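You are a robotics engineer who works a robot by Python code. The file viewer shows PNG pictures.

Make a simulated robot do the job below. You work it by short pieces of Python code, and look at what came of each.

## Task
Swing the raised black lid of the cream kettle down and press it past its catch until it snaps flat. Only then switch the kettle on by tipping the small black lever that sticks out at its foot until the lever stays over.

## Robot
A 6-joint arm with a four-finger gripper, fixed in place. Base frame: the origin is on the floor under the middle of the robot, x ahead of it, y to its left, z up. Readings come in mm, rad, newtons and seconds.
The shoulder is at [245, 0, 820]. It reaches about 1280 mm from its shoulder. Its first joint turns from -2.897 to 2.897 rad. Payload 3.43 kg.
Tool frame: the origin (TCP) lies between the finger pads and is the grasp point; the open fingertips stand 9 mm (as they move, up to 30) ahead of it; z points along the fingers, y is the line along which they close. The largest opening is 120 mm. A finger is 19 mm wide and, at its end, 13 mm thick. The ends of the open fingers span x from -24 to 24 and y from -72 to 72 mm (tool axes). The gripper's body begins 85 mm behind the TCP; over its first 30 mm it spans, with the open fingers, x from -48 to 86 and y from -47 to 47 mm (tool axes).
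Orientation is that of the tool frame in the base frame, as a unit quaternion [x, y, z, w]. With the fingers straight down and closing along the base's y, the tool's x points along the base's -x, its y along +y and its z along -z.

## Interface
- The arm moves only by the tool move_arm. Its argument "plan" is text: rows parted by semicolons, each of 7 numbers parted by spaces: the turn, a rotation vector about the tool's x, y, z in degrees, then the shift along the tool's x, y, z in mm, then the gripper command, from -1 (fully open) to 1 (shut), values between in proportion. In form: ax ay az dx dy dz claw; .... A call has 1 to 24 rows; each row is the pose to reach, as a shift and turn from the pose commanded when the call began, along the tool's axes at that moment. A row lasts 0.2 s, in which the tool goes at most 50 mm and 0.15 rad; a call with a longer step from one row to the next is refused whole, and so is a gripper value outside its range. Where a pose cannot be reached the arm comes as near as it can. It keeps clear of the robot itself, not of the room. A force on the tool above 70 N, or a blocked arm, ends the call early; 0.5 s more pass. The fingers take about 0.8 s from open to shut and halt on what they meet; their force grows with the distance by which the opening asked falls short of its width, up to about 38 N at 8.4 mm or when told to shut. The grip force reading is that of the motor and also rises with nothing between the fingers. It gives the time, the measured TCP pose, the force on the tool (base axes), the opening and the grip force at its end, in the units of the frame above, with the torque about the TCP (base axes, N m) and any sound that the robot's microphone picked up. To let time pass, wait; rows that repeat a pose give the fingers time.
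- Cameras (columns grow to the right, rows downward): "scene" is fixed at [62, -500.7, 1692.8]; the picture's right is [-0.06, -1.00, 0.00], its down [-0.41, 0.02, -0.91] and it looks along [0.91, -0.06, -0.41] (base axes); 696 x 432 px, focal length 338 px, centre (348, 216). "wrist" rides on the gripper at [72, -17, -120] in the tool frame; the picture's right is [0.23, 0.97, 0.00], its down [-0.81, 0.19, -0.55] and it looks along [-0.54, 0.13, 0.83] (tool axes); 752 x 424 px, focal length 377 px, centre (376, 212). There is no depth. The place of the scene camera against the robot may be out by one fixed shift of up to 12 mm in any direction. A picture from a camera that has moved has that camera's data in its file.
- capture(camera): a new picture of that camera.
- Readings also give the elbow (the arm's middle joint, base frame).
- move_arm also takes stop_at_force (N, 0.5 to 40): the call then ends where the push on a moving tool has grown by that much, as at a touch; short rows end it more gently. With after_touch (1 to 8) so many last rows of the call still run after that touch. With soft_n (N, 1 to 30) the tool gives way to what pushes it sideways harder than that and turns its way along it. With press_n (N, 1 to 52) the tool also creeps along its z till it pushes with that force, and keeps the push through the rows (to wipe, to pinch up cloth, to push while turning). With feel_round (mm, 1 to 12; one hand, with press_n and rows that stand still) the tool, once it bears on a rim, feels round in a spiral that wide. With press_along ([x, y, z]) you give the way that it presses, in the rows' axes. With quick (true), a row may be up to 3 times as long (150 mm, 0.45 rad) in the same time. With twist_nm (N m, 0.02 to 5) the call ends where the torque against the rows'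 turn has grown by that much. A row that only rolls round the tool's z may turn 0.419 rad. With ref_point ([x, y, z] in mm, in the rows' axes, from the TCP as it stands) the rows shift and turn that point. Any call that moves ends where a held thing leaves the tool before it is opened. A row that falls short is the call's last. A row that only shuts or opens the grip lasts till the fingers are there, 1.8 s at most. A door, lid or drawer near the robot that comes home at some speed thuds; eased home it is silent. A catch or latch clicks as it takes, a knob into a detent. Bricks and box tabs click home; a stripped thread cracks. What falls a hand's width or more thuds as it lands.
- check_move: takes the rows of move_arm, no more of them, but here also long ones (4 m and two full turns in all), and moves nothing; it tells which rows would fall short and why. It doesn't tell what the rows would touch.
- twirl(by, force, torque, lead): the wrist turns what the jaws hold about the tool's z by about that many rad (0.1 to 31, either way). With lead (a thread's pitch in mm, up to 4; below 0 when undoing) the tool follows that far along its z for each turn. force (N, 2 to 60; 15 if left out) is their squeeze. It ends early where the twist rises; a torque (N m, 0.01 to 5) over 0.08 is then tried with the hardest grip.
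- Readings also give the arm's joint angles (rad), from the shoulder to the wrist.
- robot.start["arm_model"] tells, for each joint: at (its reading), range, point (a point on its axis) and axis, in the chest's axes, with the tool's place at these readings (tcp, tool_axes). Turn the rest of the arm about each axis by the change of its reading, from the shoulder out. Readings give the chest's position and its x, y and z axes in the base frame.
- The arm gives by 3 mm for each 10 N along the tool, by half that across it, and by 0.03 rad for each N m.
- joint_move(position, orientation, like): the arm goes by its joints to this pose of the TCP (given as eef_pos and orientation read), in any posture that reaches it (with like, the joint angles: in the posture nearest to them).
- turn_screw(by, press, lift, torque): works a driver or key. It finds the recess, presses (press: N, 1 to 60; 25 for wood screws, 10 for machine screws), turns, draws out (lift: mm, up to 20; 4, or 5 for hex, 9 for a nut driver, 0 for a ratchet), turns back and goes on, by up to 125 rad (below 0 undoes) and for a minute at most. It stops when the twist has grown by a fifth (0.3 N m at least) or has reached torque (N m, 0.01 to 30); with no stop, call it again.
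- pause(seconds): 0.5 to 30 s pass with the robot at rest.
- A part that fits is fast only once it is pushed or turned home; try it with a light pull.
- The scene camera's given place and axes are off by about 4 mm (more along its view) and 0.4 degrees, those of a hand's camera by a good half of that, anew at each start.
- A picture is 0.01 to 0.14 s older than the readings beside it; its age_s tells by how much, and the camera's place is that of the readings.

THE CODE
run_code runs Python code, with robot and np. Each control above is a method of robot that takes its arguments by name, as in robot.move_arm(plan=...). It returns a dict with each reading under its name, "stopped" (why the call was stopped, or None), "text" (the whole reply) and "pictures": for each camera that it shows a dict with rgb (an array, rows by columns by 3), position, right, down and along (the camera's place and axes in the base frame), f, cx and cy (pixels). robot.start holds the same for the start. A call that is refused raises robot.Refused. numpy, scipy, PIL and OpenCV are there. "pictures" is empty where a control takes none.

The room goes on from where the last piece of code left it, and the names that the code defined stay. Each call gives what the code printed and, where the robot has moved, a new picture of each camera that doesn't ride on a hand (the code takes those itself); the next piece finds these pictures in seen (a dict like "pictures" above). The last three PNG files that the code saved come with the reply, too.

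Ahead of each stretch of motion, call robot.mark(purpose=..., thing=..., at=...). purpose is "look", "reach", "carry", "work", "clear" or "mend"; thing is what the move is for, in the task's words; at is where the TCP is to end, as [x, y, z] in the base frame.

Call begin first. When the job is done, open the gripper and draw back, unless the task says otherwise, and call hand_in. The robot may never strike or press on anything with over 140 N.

Request:
begin()

```text
The code runs in /workdir/runs/start0.
t: 0.0
eef_pos: [472.3, -283.3, 1290.6]
orientation: [-0.001, 1.0, -0.001, 0.0]
contact_force: [-0.7, -0.1, 0.0]
wrist_torque: [-0.01, -0.02, -0.01]
grip_width: 119.7
grip_force: 0.1
joint angles: [0.941, -0.25, 0.0, 1.005, 0.009, 1.562, -0.941]
elbow: [171.2, 98.1, 1304.3]
chest position: [256.3, -0.4, 817.0]
chest axes: [[0.9999, -0.0002, -0.0132], [0.0002, 1.0, 0.0], [0.0132, 0.0, 0.9999]]
at 0 s; pictures: scene
```

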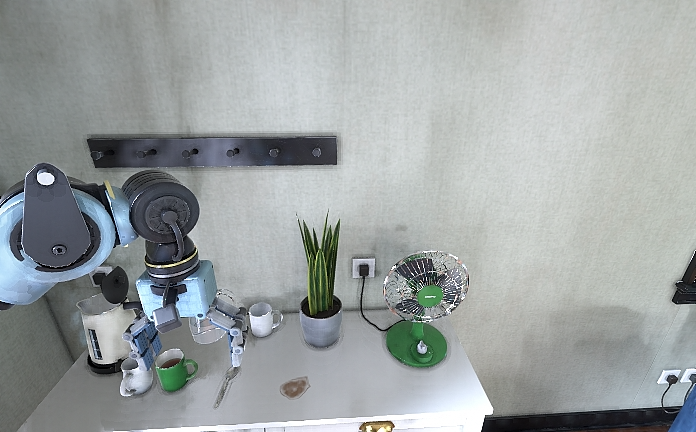

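```python
from PIL import Image
import json
print({k:v for k,v in robot.start.items() if k not in('pictures',)})
s=robot.capture(camera='scene'); w=robot.capture(camera='wrist')
print(s.keys())
S=s['pictures']['scene']; W=w['pictures']['wrist']
for P in (S,W): print({k:v for k,v in P.items() if k!='rgb'})
Image.fromarray(S['rgb']).crop((40,240,240,420)).resize((1200,1080),Image.LANCZOS).save('s.png')
Image.fromarray(W['rgb']).resize((1504,848),Image.LANCZOS).save('w.png')
```

```text
{'stopped': None, 'text': 't: 0.0\neef_pos: [472.3, -283.3, 1290.6]\norientation: [-0.001, 1.0, -0.001, 0.0]\ncontact_force: [-0.7, -0.1, 0.0]\nwrist_torque: [-0.01, -0.02, -0.01]\ngrip_width: 119.7\ngrip_force: 0.1\njoint angles: [0.941, -0.25, 0.0, 1.005, 0.009, 1.562, -0.941]\nelbow: [171.2, 98.1, 1304.3]\nchest position: [256.3, -0.4, 817.0]\nchest axes: [[0.9999, -0.0002, -0.0132], [0.0002, 1.0, 0.0], [0.0132, 0.0, 0.9999]]', 't': 0.0, 'eef_pos': [472.3, -283.3, 1290.6], 'orientation': [-0.001, 1.0, -0.001, 0.0], 'contact_force': [-0.7, -0.1, 0.0], 'wrist_torque': [-0.01, -0.02, -0.01], 'grip_width': 119.7, 'grip_force': 0.1, 'joint angles': [0.941, -0.25, 0.0, 1.005, 0.009, 1.562, -0.941], 'elbow': [171.2, 98.1, 1304.3], 'chest position': [256.3, -0.4, 817.0], 'chest axes': [[0.9999, -0.0002, -0.0132], [0.0002, 1.0, 0.0], [0.0132, 0.0, 0.9999]], 'arm_model': {'at': [0.94038, -0.24993, 0.0, 1.00566, 0.0089, 1.56137, -0.94003], 'range': [[-2.86234, 2.86234], [-0.90757, 1.46608], [0.0, 0.0], [0.48869, 2.9147], [-2.86234, 2.86234], [-2.00713, 2.00713], [-3.00197, 3.00197]], 'point': [[-8.8, 0.0, -156.6], [-10.9, 0.0, 3.4], [-34.6, 29.9, 147.9], [-89.9, 99.5, 485.1], [126.9, -201.8, 724.6], [185.8, -282.6, 725.4], [187.5, -282.8, 660.4]], 'axis': [[0.0132, 0.0, -0.9999], [0.0, 0.0, 0.0], [0.0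, 0.0, 0.0], [0.0, 0.0, 0.0], [0.5894, -0.8078, 0.0078], [0.8076, 0.5894, 0.0195], [0.0259, -0.0023, -0.9997]], 'slides': [False, False, False, False, False, False, False], 'tcp': [192.1, -283.2, 482.5], 'tool_axes': [[-0.9997, 0.0004, -0.0259], [0.0005, 1.0, -0.0023], [0.0259, -0.0023, -0.9997]]}}
dict_keys(['stopped', 'text', 'taken', 'pictures'])
{'position': array([  62. , -500.7, 1692.8]), 'right': array([-0.0603, -0.9982,  0.    ]), 'down': array([-0.4087,  0.0247, -0.9124]), 'along': array([ 0.9107, -0.055 , -0.4094]), 'f': 338.5, 'cx': 348.0, 'cy': 216.0, 'age_s': 0.107}
{'position': array([ 400.1, -300. , 1409.5]), 'right': array([-0.229 ,  0.9734, -0.0027]), 'down': array([0.8116, 0.1925, 0.5516]), 'along': array([ 0.5375,  0.1241, -0.8341]), 'f': 376.7, 'cx': 376.0, 'cy': 212.0, 'age_s': 0.017}
at 0 s; pictures: s.png, w.png
```

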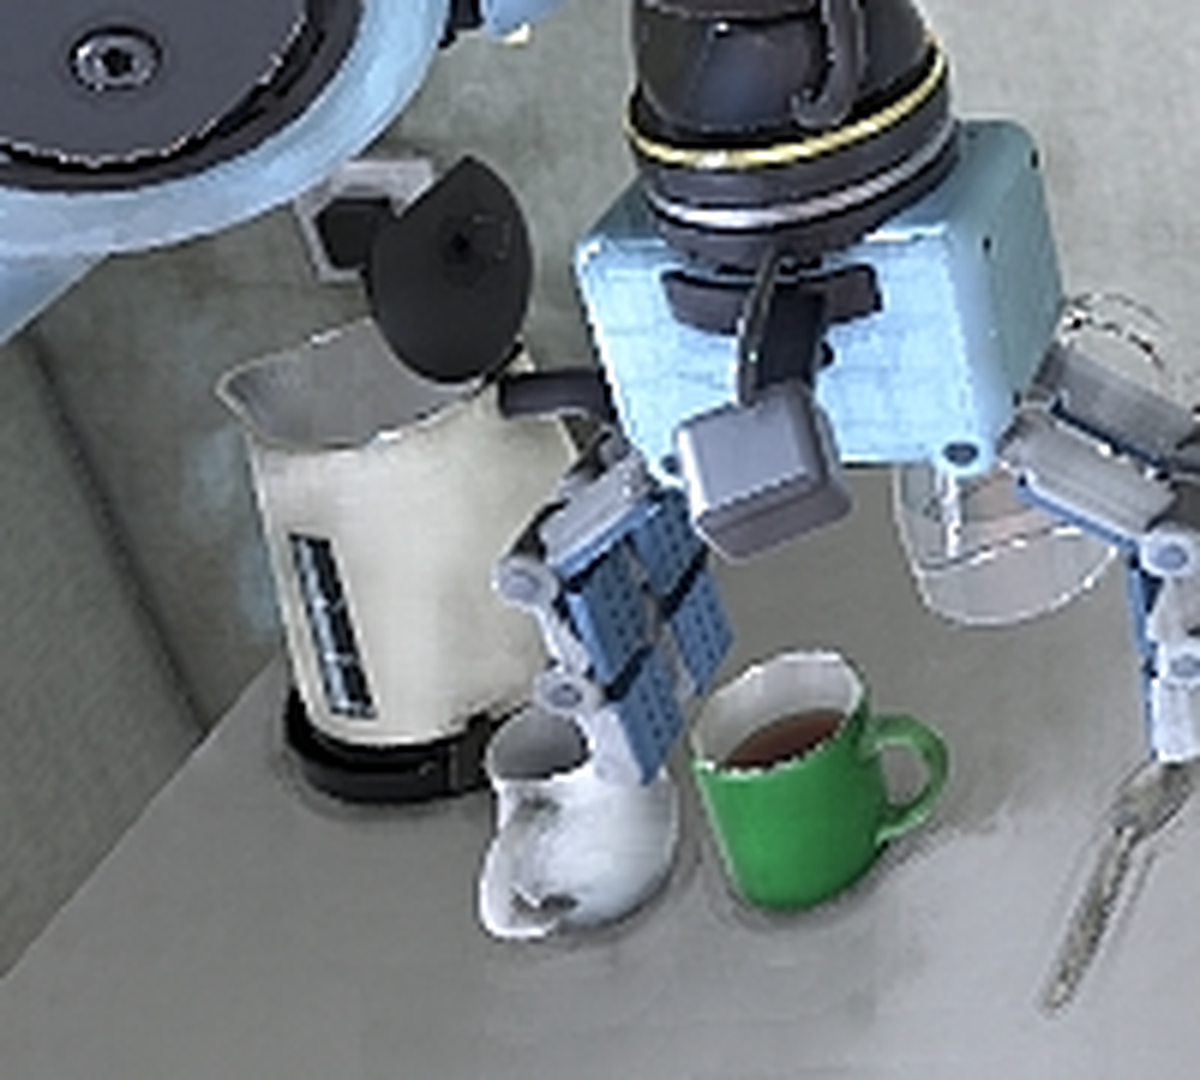

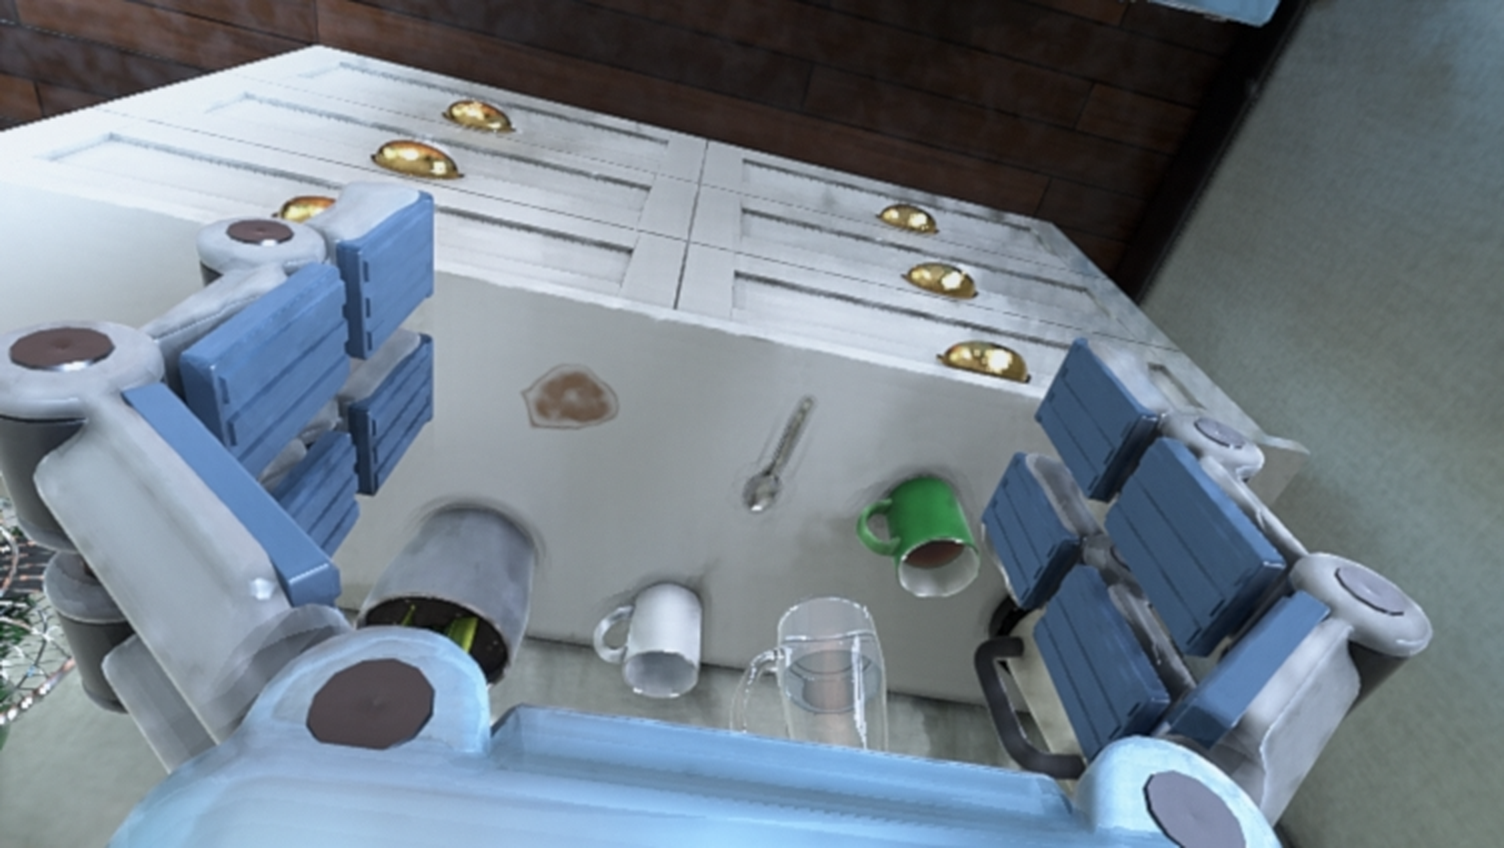

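```python
from scipy.spatial.transform import Rotation as Rot
np.set_printoptions(precision=1,suppress=True)
def ray(P,u,v):
    d=P['along']+P['right']*(u-P['cx'])/P['f']+P['down']*(v-P['cy'])/P['f']
    return np.array(P['position'],float),d/np.linalg.norm(d)
def tri(*obs):
    A=np.zeros((3,3));b=np.zeros(3);R=[ray(*o) for o in obs]
    for o,d in R:
        M=np.eye(3)-np.outer(d,d);A+=M;b+=M@o
    x=np.linalg.solve(A,b)
    return x,[round(float(np.linalg.norm(np.cross(x-o,d))),1) for o,d in R]
def onz(P,u,v,z):
    o,d=ray(P,u,v);return o+d*(z-o[2])/d[2]
def proj(P,x):
    x=np.array(x,float)-P['position'];z=x@P['along']
    return np.stack([P['cx']+P['f']*(x@P['right'])/z,P['cy']+P['f']*(x@P['down'])/z],-1)
S0,W0=S,W
print('spoon',tri((S,215.3,407.5),(W,404,199.5)))
print('stain',tri((S,294,387),(W,285.5,199)))
print('green rim',tri((S,40+780/6,240+712/6),(W,937/2,568/2)))
print('white rim',tri((S,260,309),(W,662/2,675/2)))
Image.fromarray(S['rgb']).crop((0,120,520,432)).resize((1560,936),Image.LANCZOS).save('s.png')
Image.fromarray(W['rgb']).crop((420,220,620,424)).resize((1000,1020),Image.LANCZOS).save('w.png')
```

```text
spoon (array([ 767.6, -154. ,  768.7]), [4.5, 4.5])
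stain (array([ 802.1, -381.8,  796.1]), [3.9, 3.9])
green rim (array([938.1,  41.9, 791.2]), [3.2, 3.2])
white rim (array([1049.1, -244.6,  898.5]), [4.7, 4.7])
at 0 s; pictures: s.png, w.png
```

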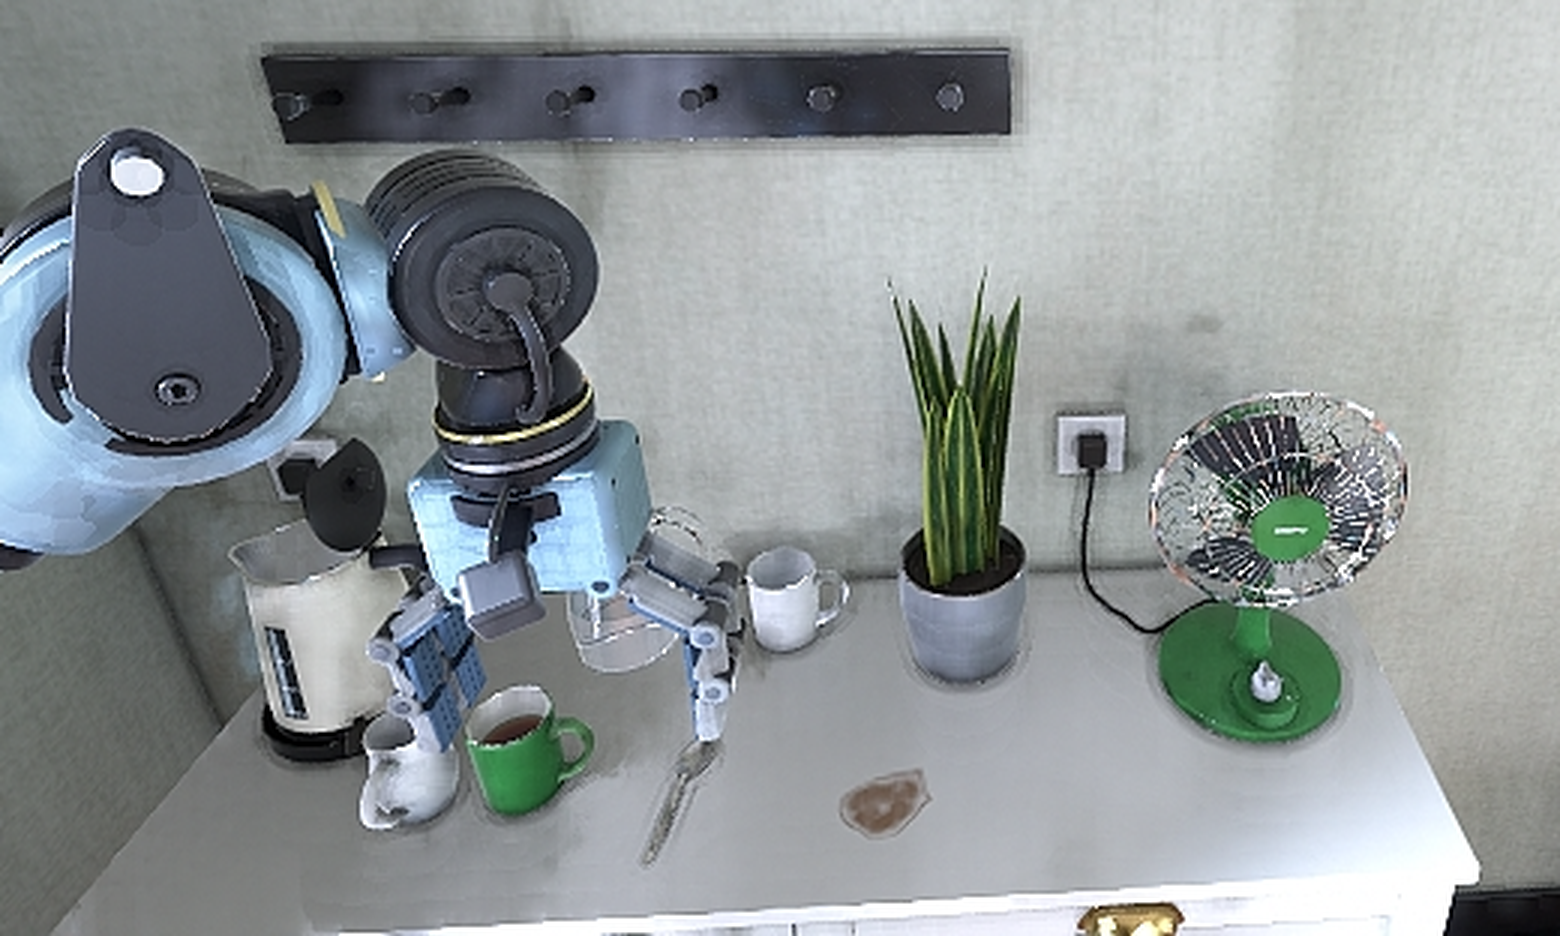

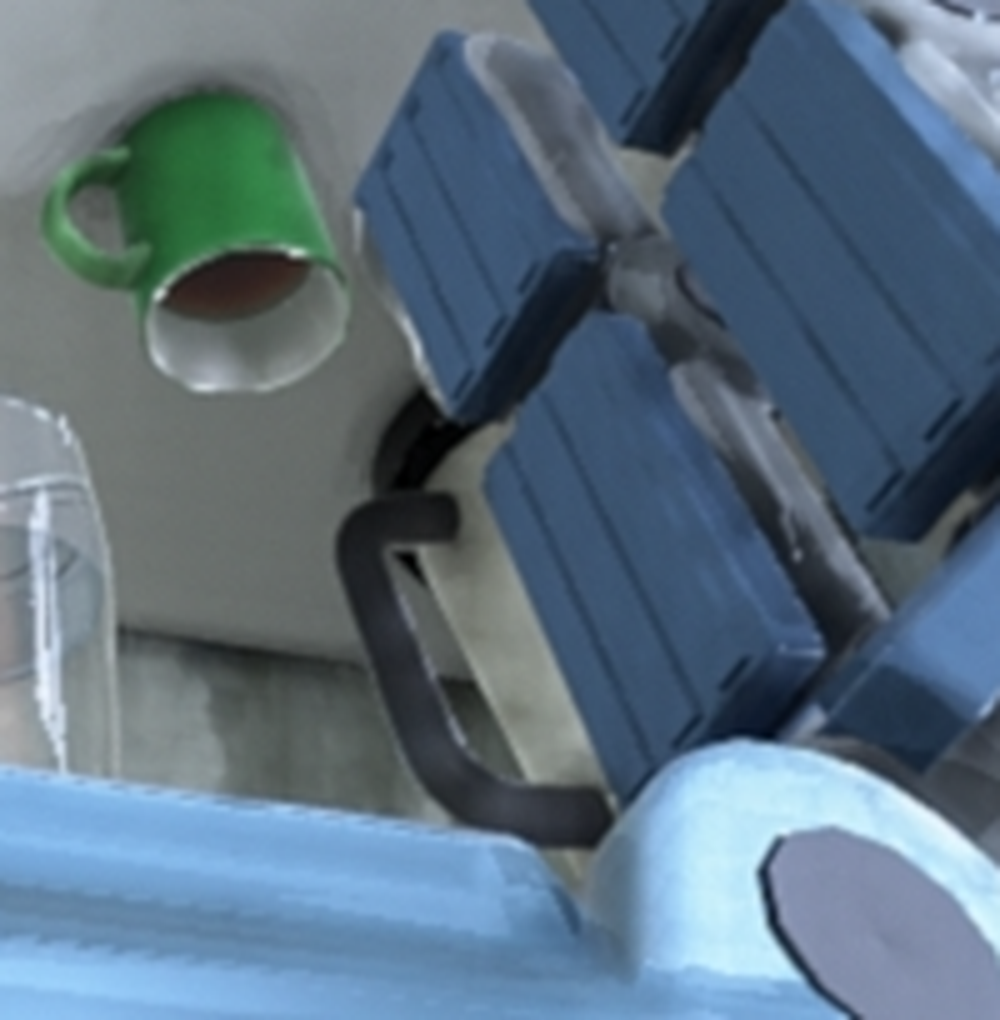

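```python
print('handle',tri((S,376,427),(W,307/2,208/2)))
print('pot base',tri((S,965/3,120+683/3),(W,478/2,505/2)))
# front edge: planes
def plane(P,a,b):
    o,d1=ray(P,*a);_,d2=ray(P,*b);n=np.cross(d1,d2);n/=np.linalg.norm(n);return n,n@o
n1,c1=plane(S,(500/3,120+928/3),(1478/3,120+866/3))
n2,c2=plane(W,(440/2,272/2),(1040/2,398/2))
for y in(-600,-300,0):
    print(np.linalg.solve(np.array([n1,n2,[0,1,0]]),[c1,c2,y]))
for z in (760,780,800):
    print(z,'corner R',onz(S,1478/3,120+866/3,z),'back',onz(S,1100/3,120+570/3,z),'cornerL',onz(W,1308/2,452/2,z),'left',onz(S,60/3,120+932/3,z),onz(S,255/3,120+690/3,z))
    print('  base front',onz(S,40+370/6,240+800/6,z),'base left',onz(S,40+285/6,240+745/6,z),'green',onz(S,40+800/6,240+880/6,z),'jug',onz(S,40+590/6,240+890/6,z),'glass',onz(S,625/3,120+645/3,z))
print('floor wall',onz(S,560,430,0))
for z in (960,1000,1040):
    print(z,'spout',onz(S,40+222/6,240+385/6,z),'hinge',onz(S,40+505/6,240+365/6,z),'rim front',onz(S,40+340/6,240+447/6,z),'rim back',onz(S,40+370/6,240+320/6,z))
print('handle root',tri((S,40+505/6,240+397/6),(W,420+600/5,220+815/5)))
```

```text
handle (array([ 673.9, -617. ,  781.9]), [5.2, 5.2])
pot base (array([ 953.1, -463.6,  798.7]), [4.4, 4.4])
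[ 741.3 -600.   722.3]
[ 743.2 -300.   717. ]
[745.    0.  711.8]
760 corner R [ 717.2 -970.3  760. ] back [1179.3 -645.9  760. ] cornerL [717.6 376.6 760. ] left [732.3 375.3 760. ] [1025.3  383.4  760. ]
  base front [917.7 263.6 760. ] base left [959.6 334.3 760. ] green [851.4   6.3 760. ] jug [851.8 114.  760. ] glass [1073.7  -33.7  760. ]
780 corner R [ 703.1 -960.2  780. ] back [1155.4 -642.8  780. ] cornerL [707.8 355.8 780. ] left [717.9 356.6 780. ] [1004.6  364.4  780. ]
  base front [899.4 247.2 780. ] base left [940.3 316.4 780. ] green [834.5  -4.6 780. ] jug [834.9 100.8 780. ] glass [1052.   -43.7  780. ]
800 corner R [ 689.1 -950.2  800. ] back [1131.4 -639.7  800. ] cornerL [698.  334.9 800. ] left [703.5 337.8 800. ] [984.  345.5 800. ]
  base front [881.  230.8 800. ] base left [921.1 298.5 800. ] green [817.5 -15.5 800. ] jug [818.   87.6 800. ] glass [1030.3  -53.7  800. ]
floor wall [ 1116.9 -1641.4     0. ]
960 spout [1027.5  349.4  960. ] hinge [1036.1  201.3  960. ] rim front [970.3 252.1 960. ] rim back [1083.4  302.3  960. ]
1000 spout [ 974.8  303.  1000. ] hinge [ 982.9  163.  1000. ] rim front [ 920.7  211.  1000. ] rim back [1027.7  258.5 1000. ]
1040 spout [ 922.1  256.6 1040. ] hinge [ 929.7  124.7 1040. ] rim front [ 871.2  169.9 1040. ] rim back [ 971.9  214.7 1040. ]
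handle root (array([1003.8,  179.8,  967.2]), [4.1, 4.1])
at 0 s; pictures: none, as the robot has not moved
```

```python
from scipy.spatial.transform import Slerp
def onx(P,u,v,x):
    o,d=ray(P,u,v);return o+d*(x-o[0])/d[0]
print('lid top',onx(S,40+468/6,240+158/6,985),'knob',onx(S,40+462/6,240+243/6,985),'low arm',onx(W,511,323,985),onx(W,489,326,985))
R0=Rot.from_quat([0,1,0,0])
def ori(yaw,tilt=0,roll=0):
    # yaw about base z; tilt leans the fingers forward (away from camera side); roll about tool z
    return Rot.from_euler('z',yaw,degrees=True)*Rot.from_euler('y',-tilt,degrees=True)*R0*Rot.from_euler('z',roll,degrees=True)
last=robot.start
def cur():
    return np.array(last['eef_pos'],float),Rot.from_quat(last['orientation'])
def rows(poses,base=None):
    p0,r0=base or cur();out=[]
    for p,r,g in poses:
        a=(r0.inv()*r).as_rotvec(degrees=True);d=r0.inv().apply(np.array(p)-p0)
        out.append(' '.join('%.2f'%v for v in (*a,*d,g)))
    return '; '.join(out)
def line(p1,r1,g,n,base=None,g0=None):
    p0,r0=base or cur();sl=Slerp([0,1],Rot.concatenate([r0,r1]));o=[]
    t=np.arange(n)+.5;v=np.minimum(1,np.minimum(t,n-t)/min(2.5,n/2));s=np.cumsum(v)/v.sum()
    for k in s:
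        k=min(k,1.0);o.append((p0+(np.array(p1)-p0)*k,sl(k),g if g0 is None else g0+(g-g0)*k))
    return o
def show(r):
    print({k:r.get(k) for k in('t','stopped','eef_pos','orientation','contact_force','wrist_torque','grip_width','joint angles','elbow')})
    print(r['text'][-400:])
def snap(name='w.png',k=2):
    P=robot.capture(camera='wrist')['pictures']['wrist'];Image.fromarray(P['rgb']).resize((752*k,424*k),Image.LANCZOS).save(name);return P
def crop(P,box,k,name,gamma=1):
    a=(255*(P['rgb']/255.)**gamma).astype('uint8')
    Image.fromarray(a).crop(box).resize(((box[2]-box[0])*k,(box[3]-box[1])*k),Image.BICUBIC).save(name)
r1=ori(45,10);print(r1.as_matrix().round(2).tolist())
pl=rows(line([870,30,1190],r1,-1,14))
print(robot.check_move(plan=pl)['text'])
```

```text
lid top [ 985.   148.8 1128.1] knob [ 985.   165.6 1076.8] low arm [985.  146.  843.2] [985.   88.4 862.6]
[[-0.7, -0.71, 0.12], [-0.7, 0.71, 0.12], [-0.17, 0.0, -0.98]]
every row is in reach
at 0 s; pictures: scene
```

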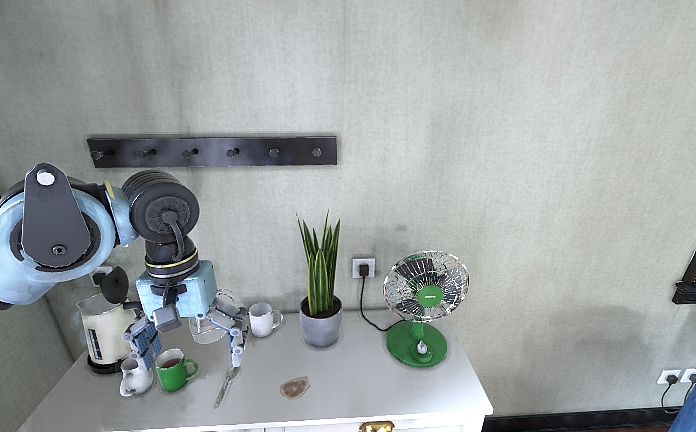

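```python
robot.mark(purpose='reach',thing='raised black lid of the kettle',at=[870,30,1190])
last=robot.move_arm(plan=pl);show(last)
W1=snap();S1=robot.capture(camera='scene')['pictures']['scene']
crop(S1,(50,240,230,410),6,'s.png',0.8)
```

```text
{'t': 3.9, 'stopped': None, 'eef_pos': [866.8, 30.5, 1190.1], 'orientation': [-0.38, 0.921, 0.033, 0.081], 'contact_force': [0.6, -0.3, -0.5], 'wrist_torque': [0.02, -0.03, 0.01], 'grip_width': 119.7, 'joint angles': [0.0, 0.098, 0.0, 1.285, 0.124, 1.433, -0.792], 'elbow': [294.5, 1.7, 1315.2]}
: [-0.38, 0.921, 0.033, 0.081]
contact_force: [0.6, -0.3, -0.5]
wrist_torque: [0.02, -0.03, 0.01]
grip_width: 119.7
grip_force: 0.1
joint angles: [0.0, 0.098, 0.0, 1.285, 0.124, 1.433, -0.792]
elbow: [294.5, 1.7, 1315.2]
joints allow a turn about the tool's z of: [3.665, -2.094]
chest position: [256.0, -0.4, 817.0]
chest axes: [[0.9999, -0.0002, -0.0133], [0.0002, 1.0, 0.0], [0.0133, 0.0, 0.9999]]
at 4 s; pictures: scene, w.png, s.png
```

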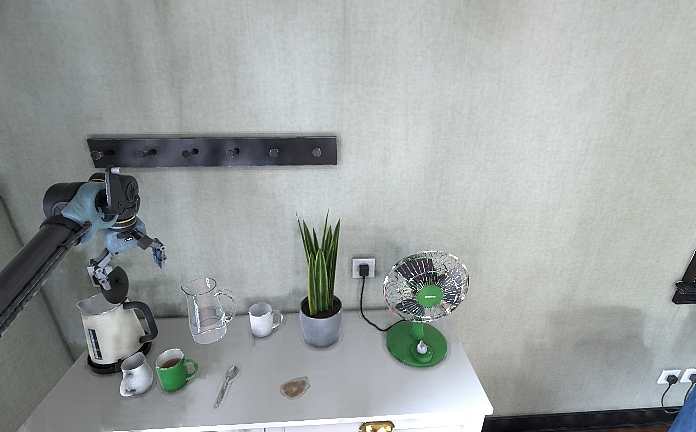

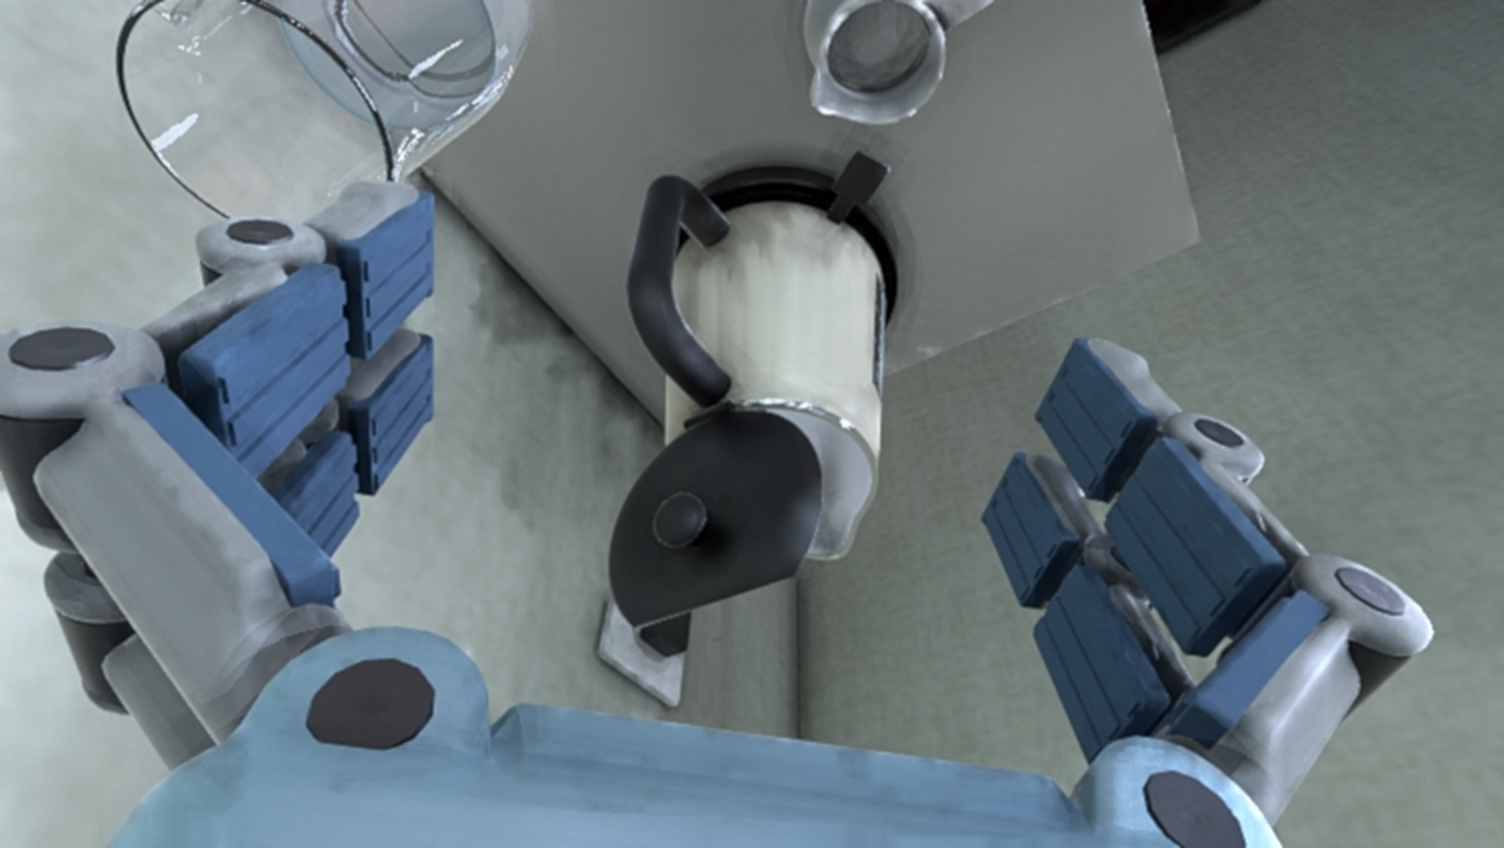

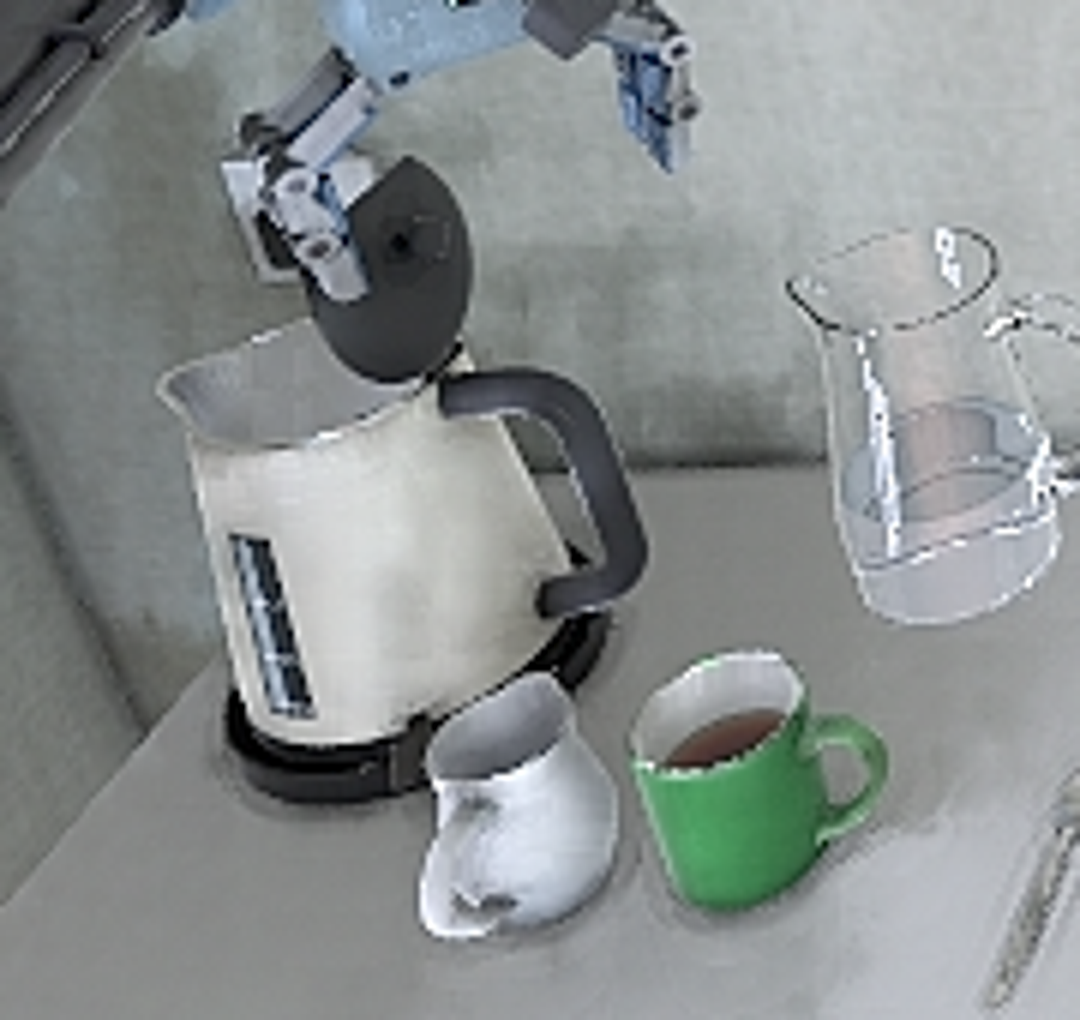

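```python
print({k:v for k,v in W1.items() if k!='rgb'})
crop(W1,(290,170,460,340),6,'a.png',0.6)
crop(W1,(340,0,510,140),7,'b.png',0.6)
crop(S1,(80,325,170,405),12,'c.png',0.55)
```

```text
{'position': array([ 814.1,  -48.6, 1294.8]), 'right': array([-0.8,  0.5, -0. ]), 'down': array([0.4, 0.6, 0.7]), 'along': array([ 0.4,  0.6, -0.7]), 'f': 376.7, 'cx': 376.0, 'cy': 212.0, 'age_s': 0.032}
at 4 s; pictures: a.png, b.png, c.png
```

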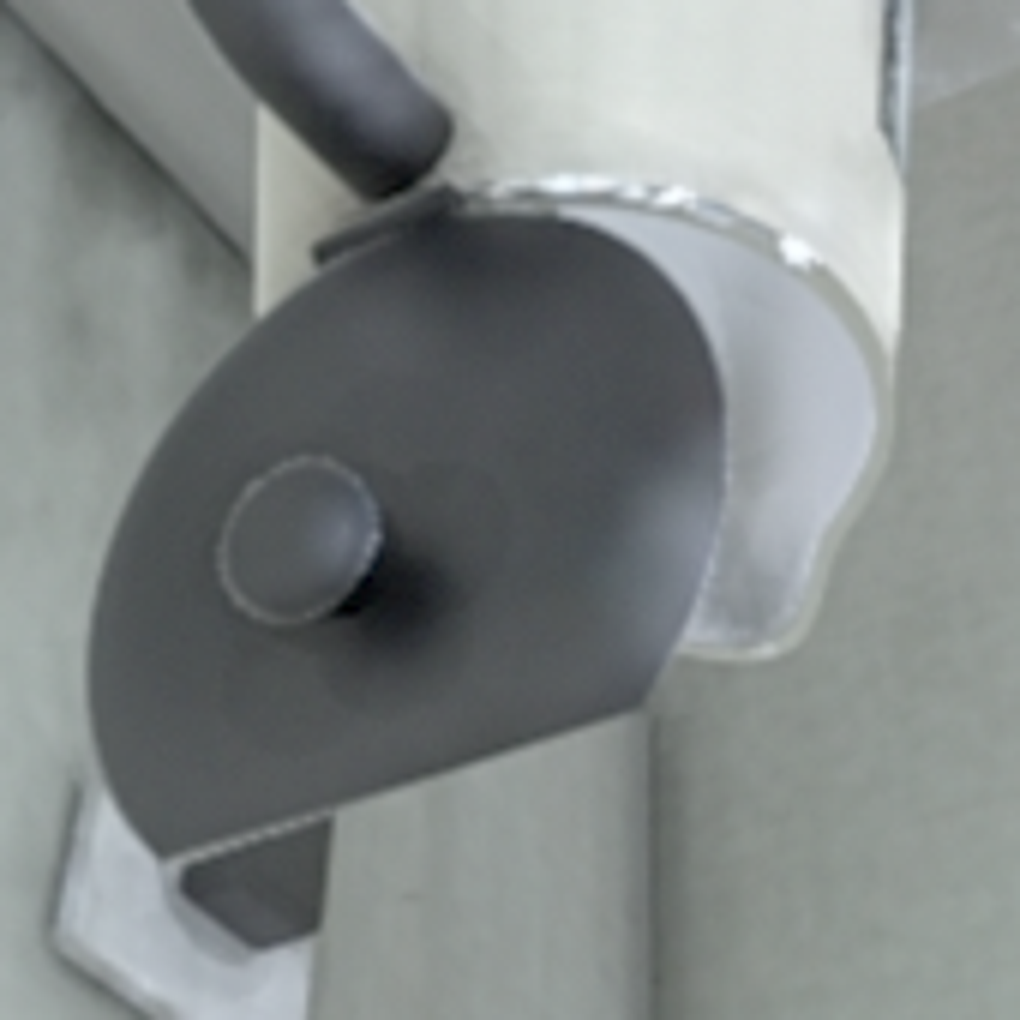

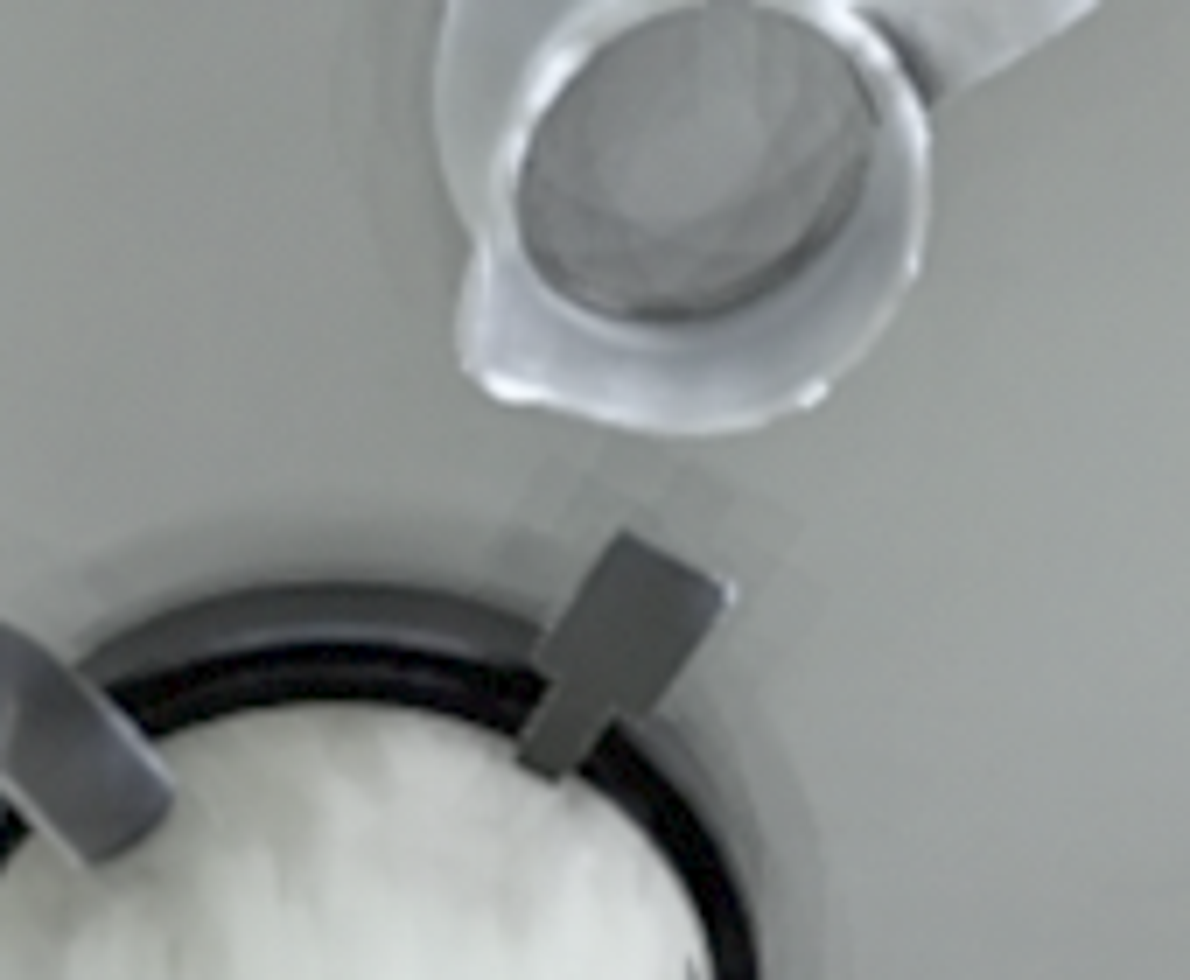

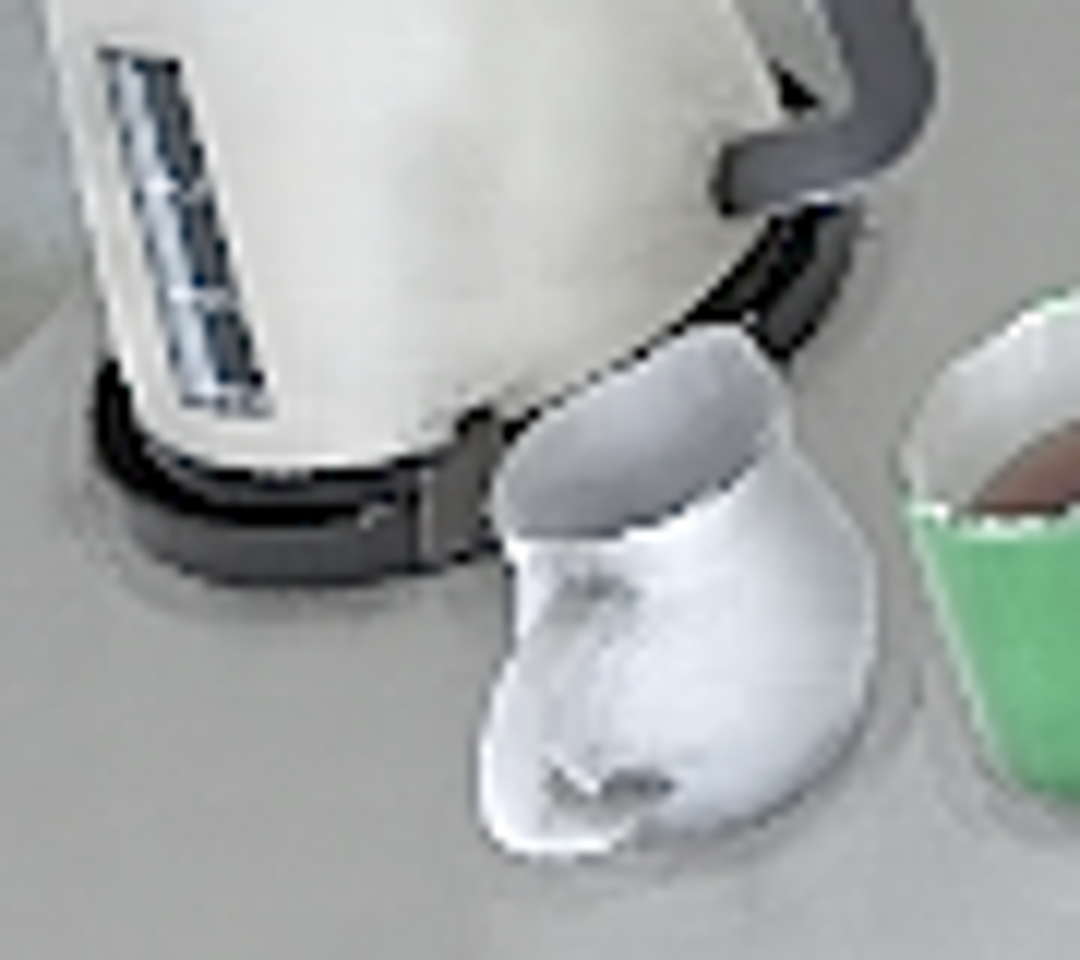

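```python
A=lambda x,y:(W1,290+x/6,170+y/6)
B=lambda x,y:(W1,340+x/7,y/7)
C=lambda x,y:(S1,80+x/12,325+y/12)
Sa=lambda x,y:(S0,40+x/6,240+y/6)
Sb=lambda x,y:(S1,50+x/6,240+y/6)
Wa=lambda x,y:(W0,420+x/5,220+y/5)
print('lid far corner',tri(A(162,865),Sa(468,155)))
print('lid near corner',tri(A(645,705),Sa(372,240)))
print('knob top',tri(A(300,540),Sa(487,240)))
print('hinge near',tri(A(452,192),Sb(425,380)))
print('hinge far',tri(A(317,255),Sb(462,345)))
print('spout',tri(A(745,657),Sb(160,385)))
print('handle top root',tri(A(425,160),Sb(443,397),Wa(608,815)))
print('handle low root',tri(B(135,830),C(720,180),Wa(458,517)))
print('lever root',tri(B(538,772),C(478,412)))
print('lever tip L',tri(B(733,592),C(425,565)))
print('jug spout',tri(B(485,385),C(725,328)))
print('table corner back L',tri((W1,1198/2,240/2),(W0,1308/2,452/2)))
for z in (770,780,790): print(z,onz(W1,1198/2,240/2,z),onz(W1,1145/2,0,z),onz(W1,425/2,172/2,z),onz(W1,660/2,420/2,z))
```

```text
lid far corner (array([1041.5,  189.3, 1097.6]), [2.5, 2.5])
lid near corner (array([ 945.4,  179.6, 1107.4]), [0.7, 0.7])
knob top (array([ 997.3,  161.8, 1070.1]), [0.4, 0.4])
hinge near (array([978.3, 170.3, 993.7]), [2.0, 2.0])
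hinge far (array([1008.7,  168.9,  993.5]), [0.2, 0.2])
spout (array([1007.5,  333.6,  976.4]), [1.4, 1.4])
handle top root (array([985.3, 168.1, 980.8]), [0.0, 3.4, 3.4])
handle low root (array([987. , 151.6, 836.6]), [2.3, 5.1, 4.1])
lever root (array([918.8, 189.5, 816.8]), [1.3, 1.3])
lever tip L (array([870.2, 177.1, 814.2]), [1.7, 1.7])
jug spout (array([881.9,  94. , 879.3]), [0.8, 0.8])
table corner back L (array([704.8, 351.8, 786.3]), [1.9, 1.9])
770 [700.5 367.  770. ] [696.2 177.6 770. ] [1170.5   21.1  770. ] [1170.7  312.1  770. ]
780 [702.7 359.1 780. ] [698.5 173.3 780. ] [1163.7   19.8  780. ] [1163.9  305.2  780. ]
790 [704.8 351.2 790. ] [700.7 169.  790. ] [1156.9   18.5  790. ] [1157.1  298.3  790. ]
at 4 s; pictures: none, as the robot has not moved
```

```python
from scipy.optimize import least_squares
for z in(1098,1103,1108):
    a,b=onz(*A(162,865),z),onz(*A(645,705),z);print(z,a,b,(a+b)/2,np.linalg.norm(a-b),np.degrees(np.arctan2(*(a-b)[[1,0]])))
a,b=onz(*A(317,255),993),onz(*A(452,192),993);print(a,b,(a+b)/2,np.degrees(np.arctan2(*(a-b)[[1,0]])))
def circ(obs,x0):
    def f(x):
        return [np.linalg.norm(onz(*o,x[2])[:2]-x[:2])-x[3] for o in obs]
    r=least_squares(f,x0);return r.x,r.fun
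rim=[A(500,190),A(570,185),A(660,195),A(740,220),A(800,252),A(850,305),A(885,375),Sb(230,445),Sb(280,447),Sb(325,435),Sb(370,417),Sb(410,393),Sb(300,322),Sb(260,338)]
print('rim',circ(rim,[998,240,990,68]))
body=[B(170,738),B(250,710),B(330,701),B(420,710),B(500,737),B(600,795),B(660,855),B(700,930),C(150,440),C(220,467),C(300,470),C(400,457),C(560,392),C(660,327),C(730,262)]
print('body foot',circ(body,[998,240,810,80]))
base=[B(100,650),B(200,600),B(330,582),B(450,595),B(530,622),C(140,545),C(200,577),C(300,587),C(400,578),C(830,310),C(857,240)]
print('base',circ(base,[998,240,783,90]))
jug=[B(700,435),B(815,395),B(915,265),B(925,140),B(850,15),B(590,40),B(510,160),B(590,418),C(495,480),C(520,535),C(600,535),C(700,505),C(775,430),C(560,410),C(640,365)]
print('jug rim',circ(jug,[850,110,875,35]))
for z in(810,815,820): print(z,[onz(*B(*p),z) for p in[(625,530),(735,592),(640,725),(535,660),(538,772)]])
```

```text
1098 [1043.6  192.7 1098. ] [ 952.5  192.3 1098. ] [ 998.   192.5 1098. ] 91.10355273972799 0.28820810120988627
1103 [1037.7  186.6 1103. ] [ 948.9  186.1 1103. ] [ 993.3  186.4 1103. ] 88.78892995670637 0.2882081012098986
1108 [1031.9  180.5 1108. ] [ 945.4  180.  1108. ] [ 988.7  180.2 1108. ] 86.47430717368488 0.2882081012098923
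[1009.  169.  993.] [978.7 168.5 993. ] [993.8 168.8 993. ] 1.065385752321874
rim (array([989.4, 230. , 994. ,  60.7]), array([ 0.6,  0.4,  0.1,  0. ,  0.2, -0.7, -0.3, -1.1,  1.8,  0.4, -0.3,
       -1.4, -0.7,  1. ]))
body foot (array([990.1, 231.2, 814.4,  85.3]), array([ 1. ,  1.9,  1.9,  1.3,  0.1, -0.8, -1.4, -2.7,  0.6,  1. ,  0.9,
        1.9, -0.4, -2.1, -3.3]))
base (array([986.3, 229.1, 783.4,  93.5]), array([ 1.6,  1.8,  0.3, -0.7, -1.3,  0.3,  0.2, -0.4,  0.7, -0.5, -1.9]))
jug rim (array([840.9,  90.3, 884.2,  30.9]), array([-0.2, -0.6, -0.4,  0.1,  1.1,  1.1,  0.9,  1.6,  2.3,  1.1, -2.3,
       -0.4, -1.4, -1.3, -1.8]))
810 [array([883.3, 155.8, 810. ]), array([870.9, 177.5, 810. ]), array([898.6, 192.9, 810. ]), array([909.9, 170.1, 810. ]), array([920.6, 191.6, 810. ])]
815 [array([882.6, 153.7, 815. ]), array([870.3, 175.1, 815. ]), array([897.7, 190.4, 815. ]), array([908.9, 167.9, 815. ]), array([919.5, 189.1, 815. ])]
820 [array([881.9, 151.6, 820. ]), array([869.7, 172.8, 820. ]), array([896.8, 187.9, 820. ]), array([907.9, 165.6, 820. ]), array([918.4, 186.6, 820. ])]
at 4 s; pictures: none, as the robot has not moved
```

```python
pb=onx(S0,455/3,120+97/3,1140);o,d=ray(S0,422/3,120+103/3);pt=o+d*(pb[1]-o[1])/d[1];print('peg',pb,pt)
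ps=line([992,125,1114],ori(0,0),1,9)
pl=rows(ps);print(robot.check_move(plan=pl)['text'])
```

```text
peg [1140.    46.8 1442.1] [1075.9   46.8 1451.6]
every row is in reach
at 4 s; pictures: scene
```

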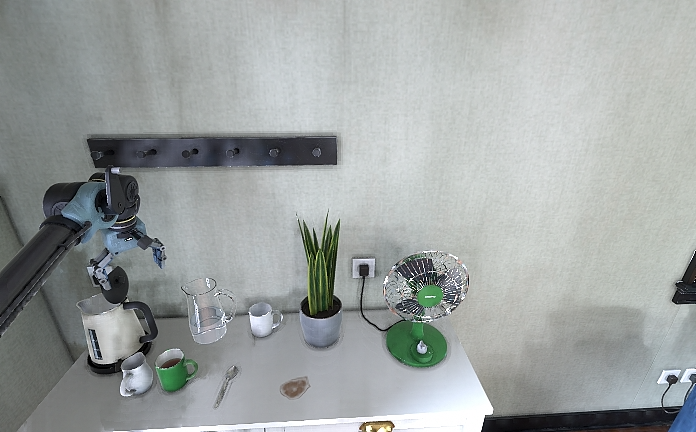

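```python
robot.mark(purpose='reach',thing='raised black lid of the kettle',at=[992,125,1114])
last=robot.move_arm(plan=pl);show(last)
W2=snap();S2=robot.capture(camera='scene')['pictures']['scene']
crop(S2,(50,200,230,380),6,'s.png',0.7)
```

```text
{'t': 6.1, 'stopped': None, 'eef_pos': [992.8, 122.2, 1113.6], 'orientation': [0.0, 1.0, -0.001, -0.001], 'contact_force': [-0.3, 0.5, 0.1], 'wrist_torque': [0.02, 0.01, -0.02], 'grip_width': 0.0, 'joint angles': [-0.168, 0.436, 0.0, 1.347, -0.003, 1.562, 0.168], 'elbow': [450.0, 36.9, 1271.7]}
: [0.0, 1.0, -0.001, -0.001]
contact_force: [-0.3, 0.5, 0.1]
wrist_torque: [0.02, 0.01, -0.02]
grip_width: 0.0
grip_force: 31.2
joint angles: [-0.168, 0.436, 0.0, 1.347, -0.003, 1.562, 0.168]
elbow: [450.0, 36.9, 1271.7]
joints allow a turn about the tool's z of: [2.793, -3.142]
chest position: [256.2, -0.4, 816.9]
chest axes: [[0.9999, -0.0002, -0.0135], [0.0002, 1.0, 0.0], [0.0135, 0.0, 0.9999]]
at 6 s; pictures: scene, w.png, s.png
```

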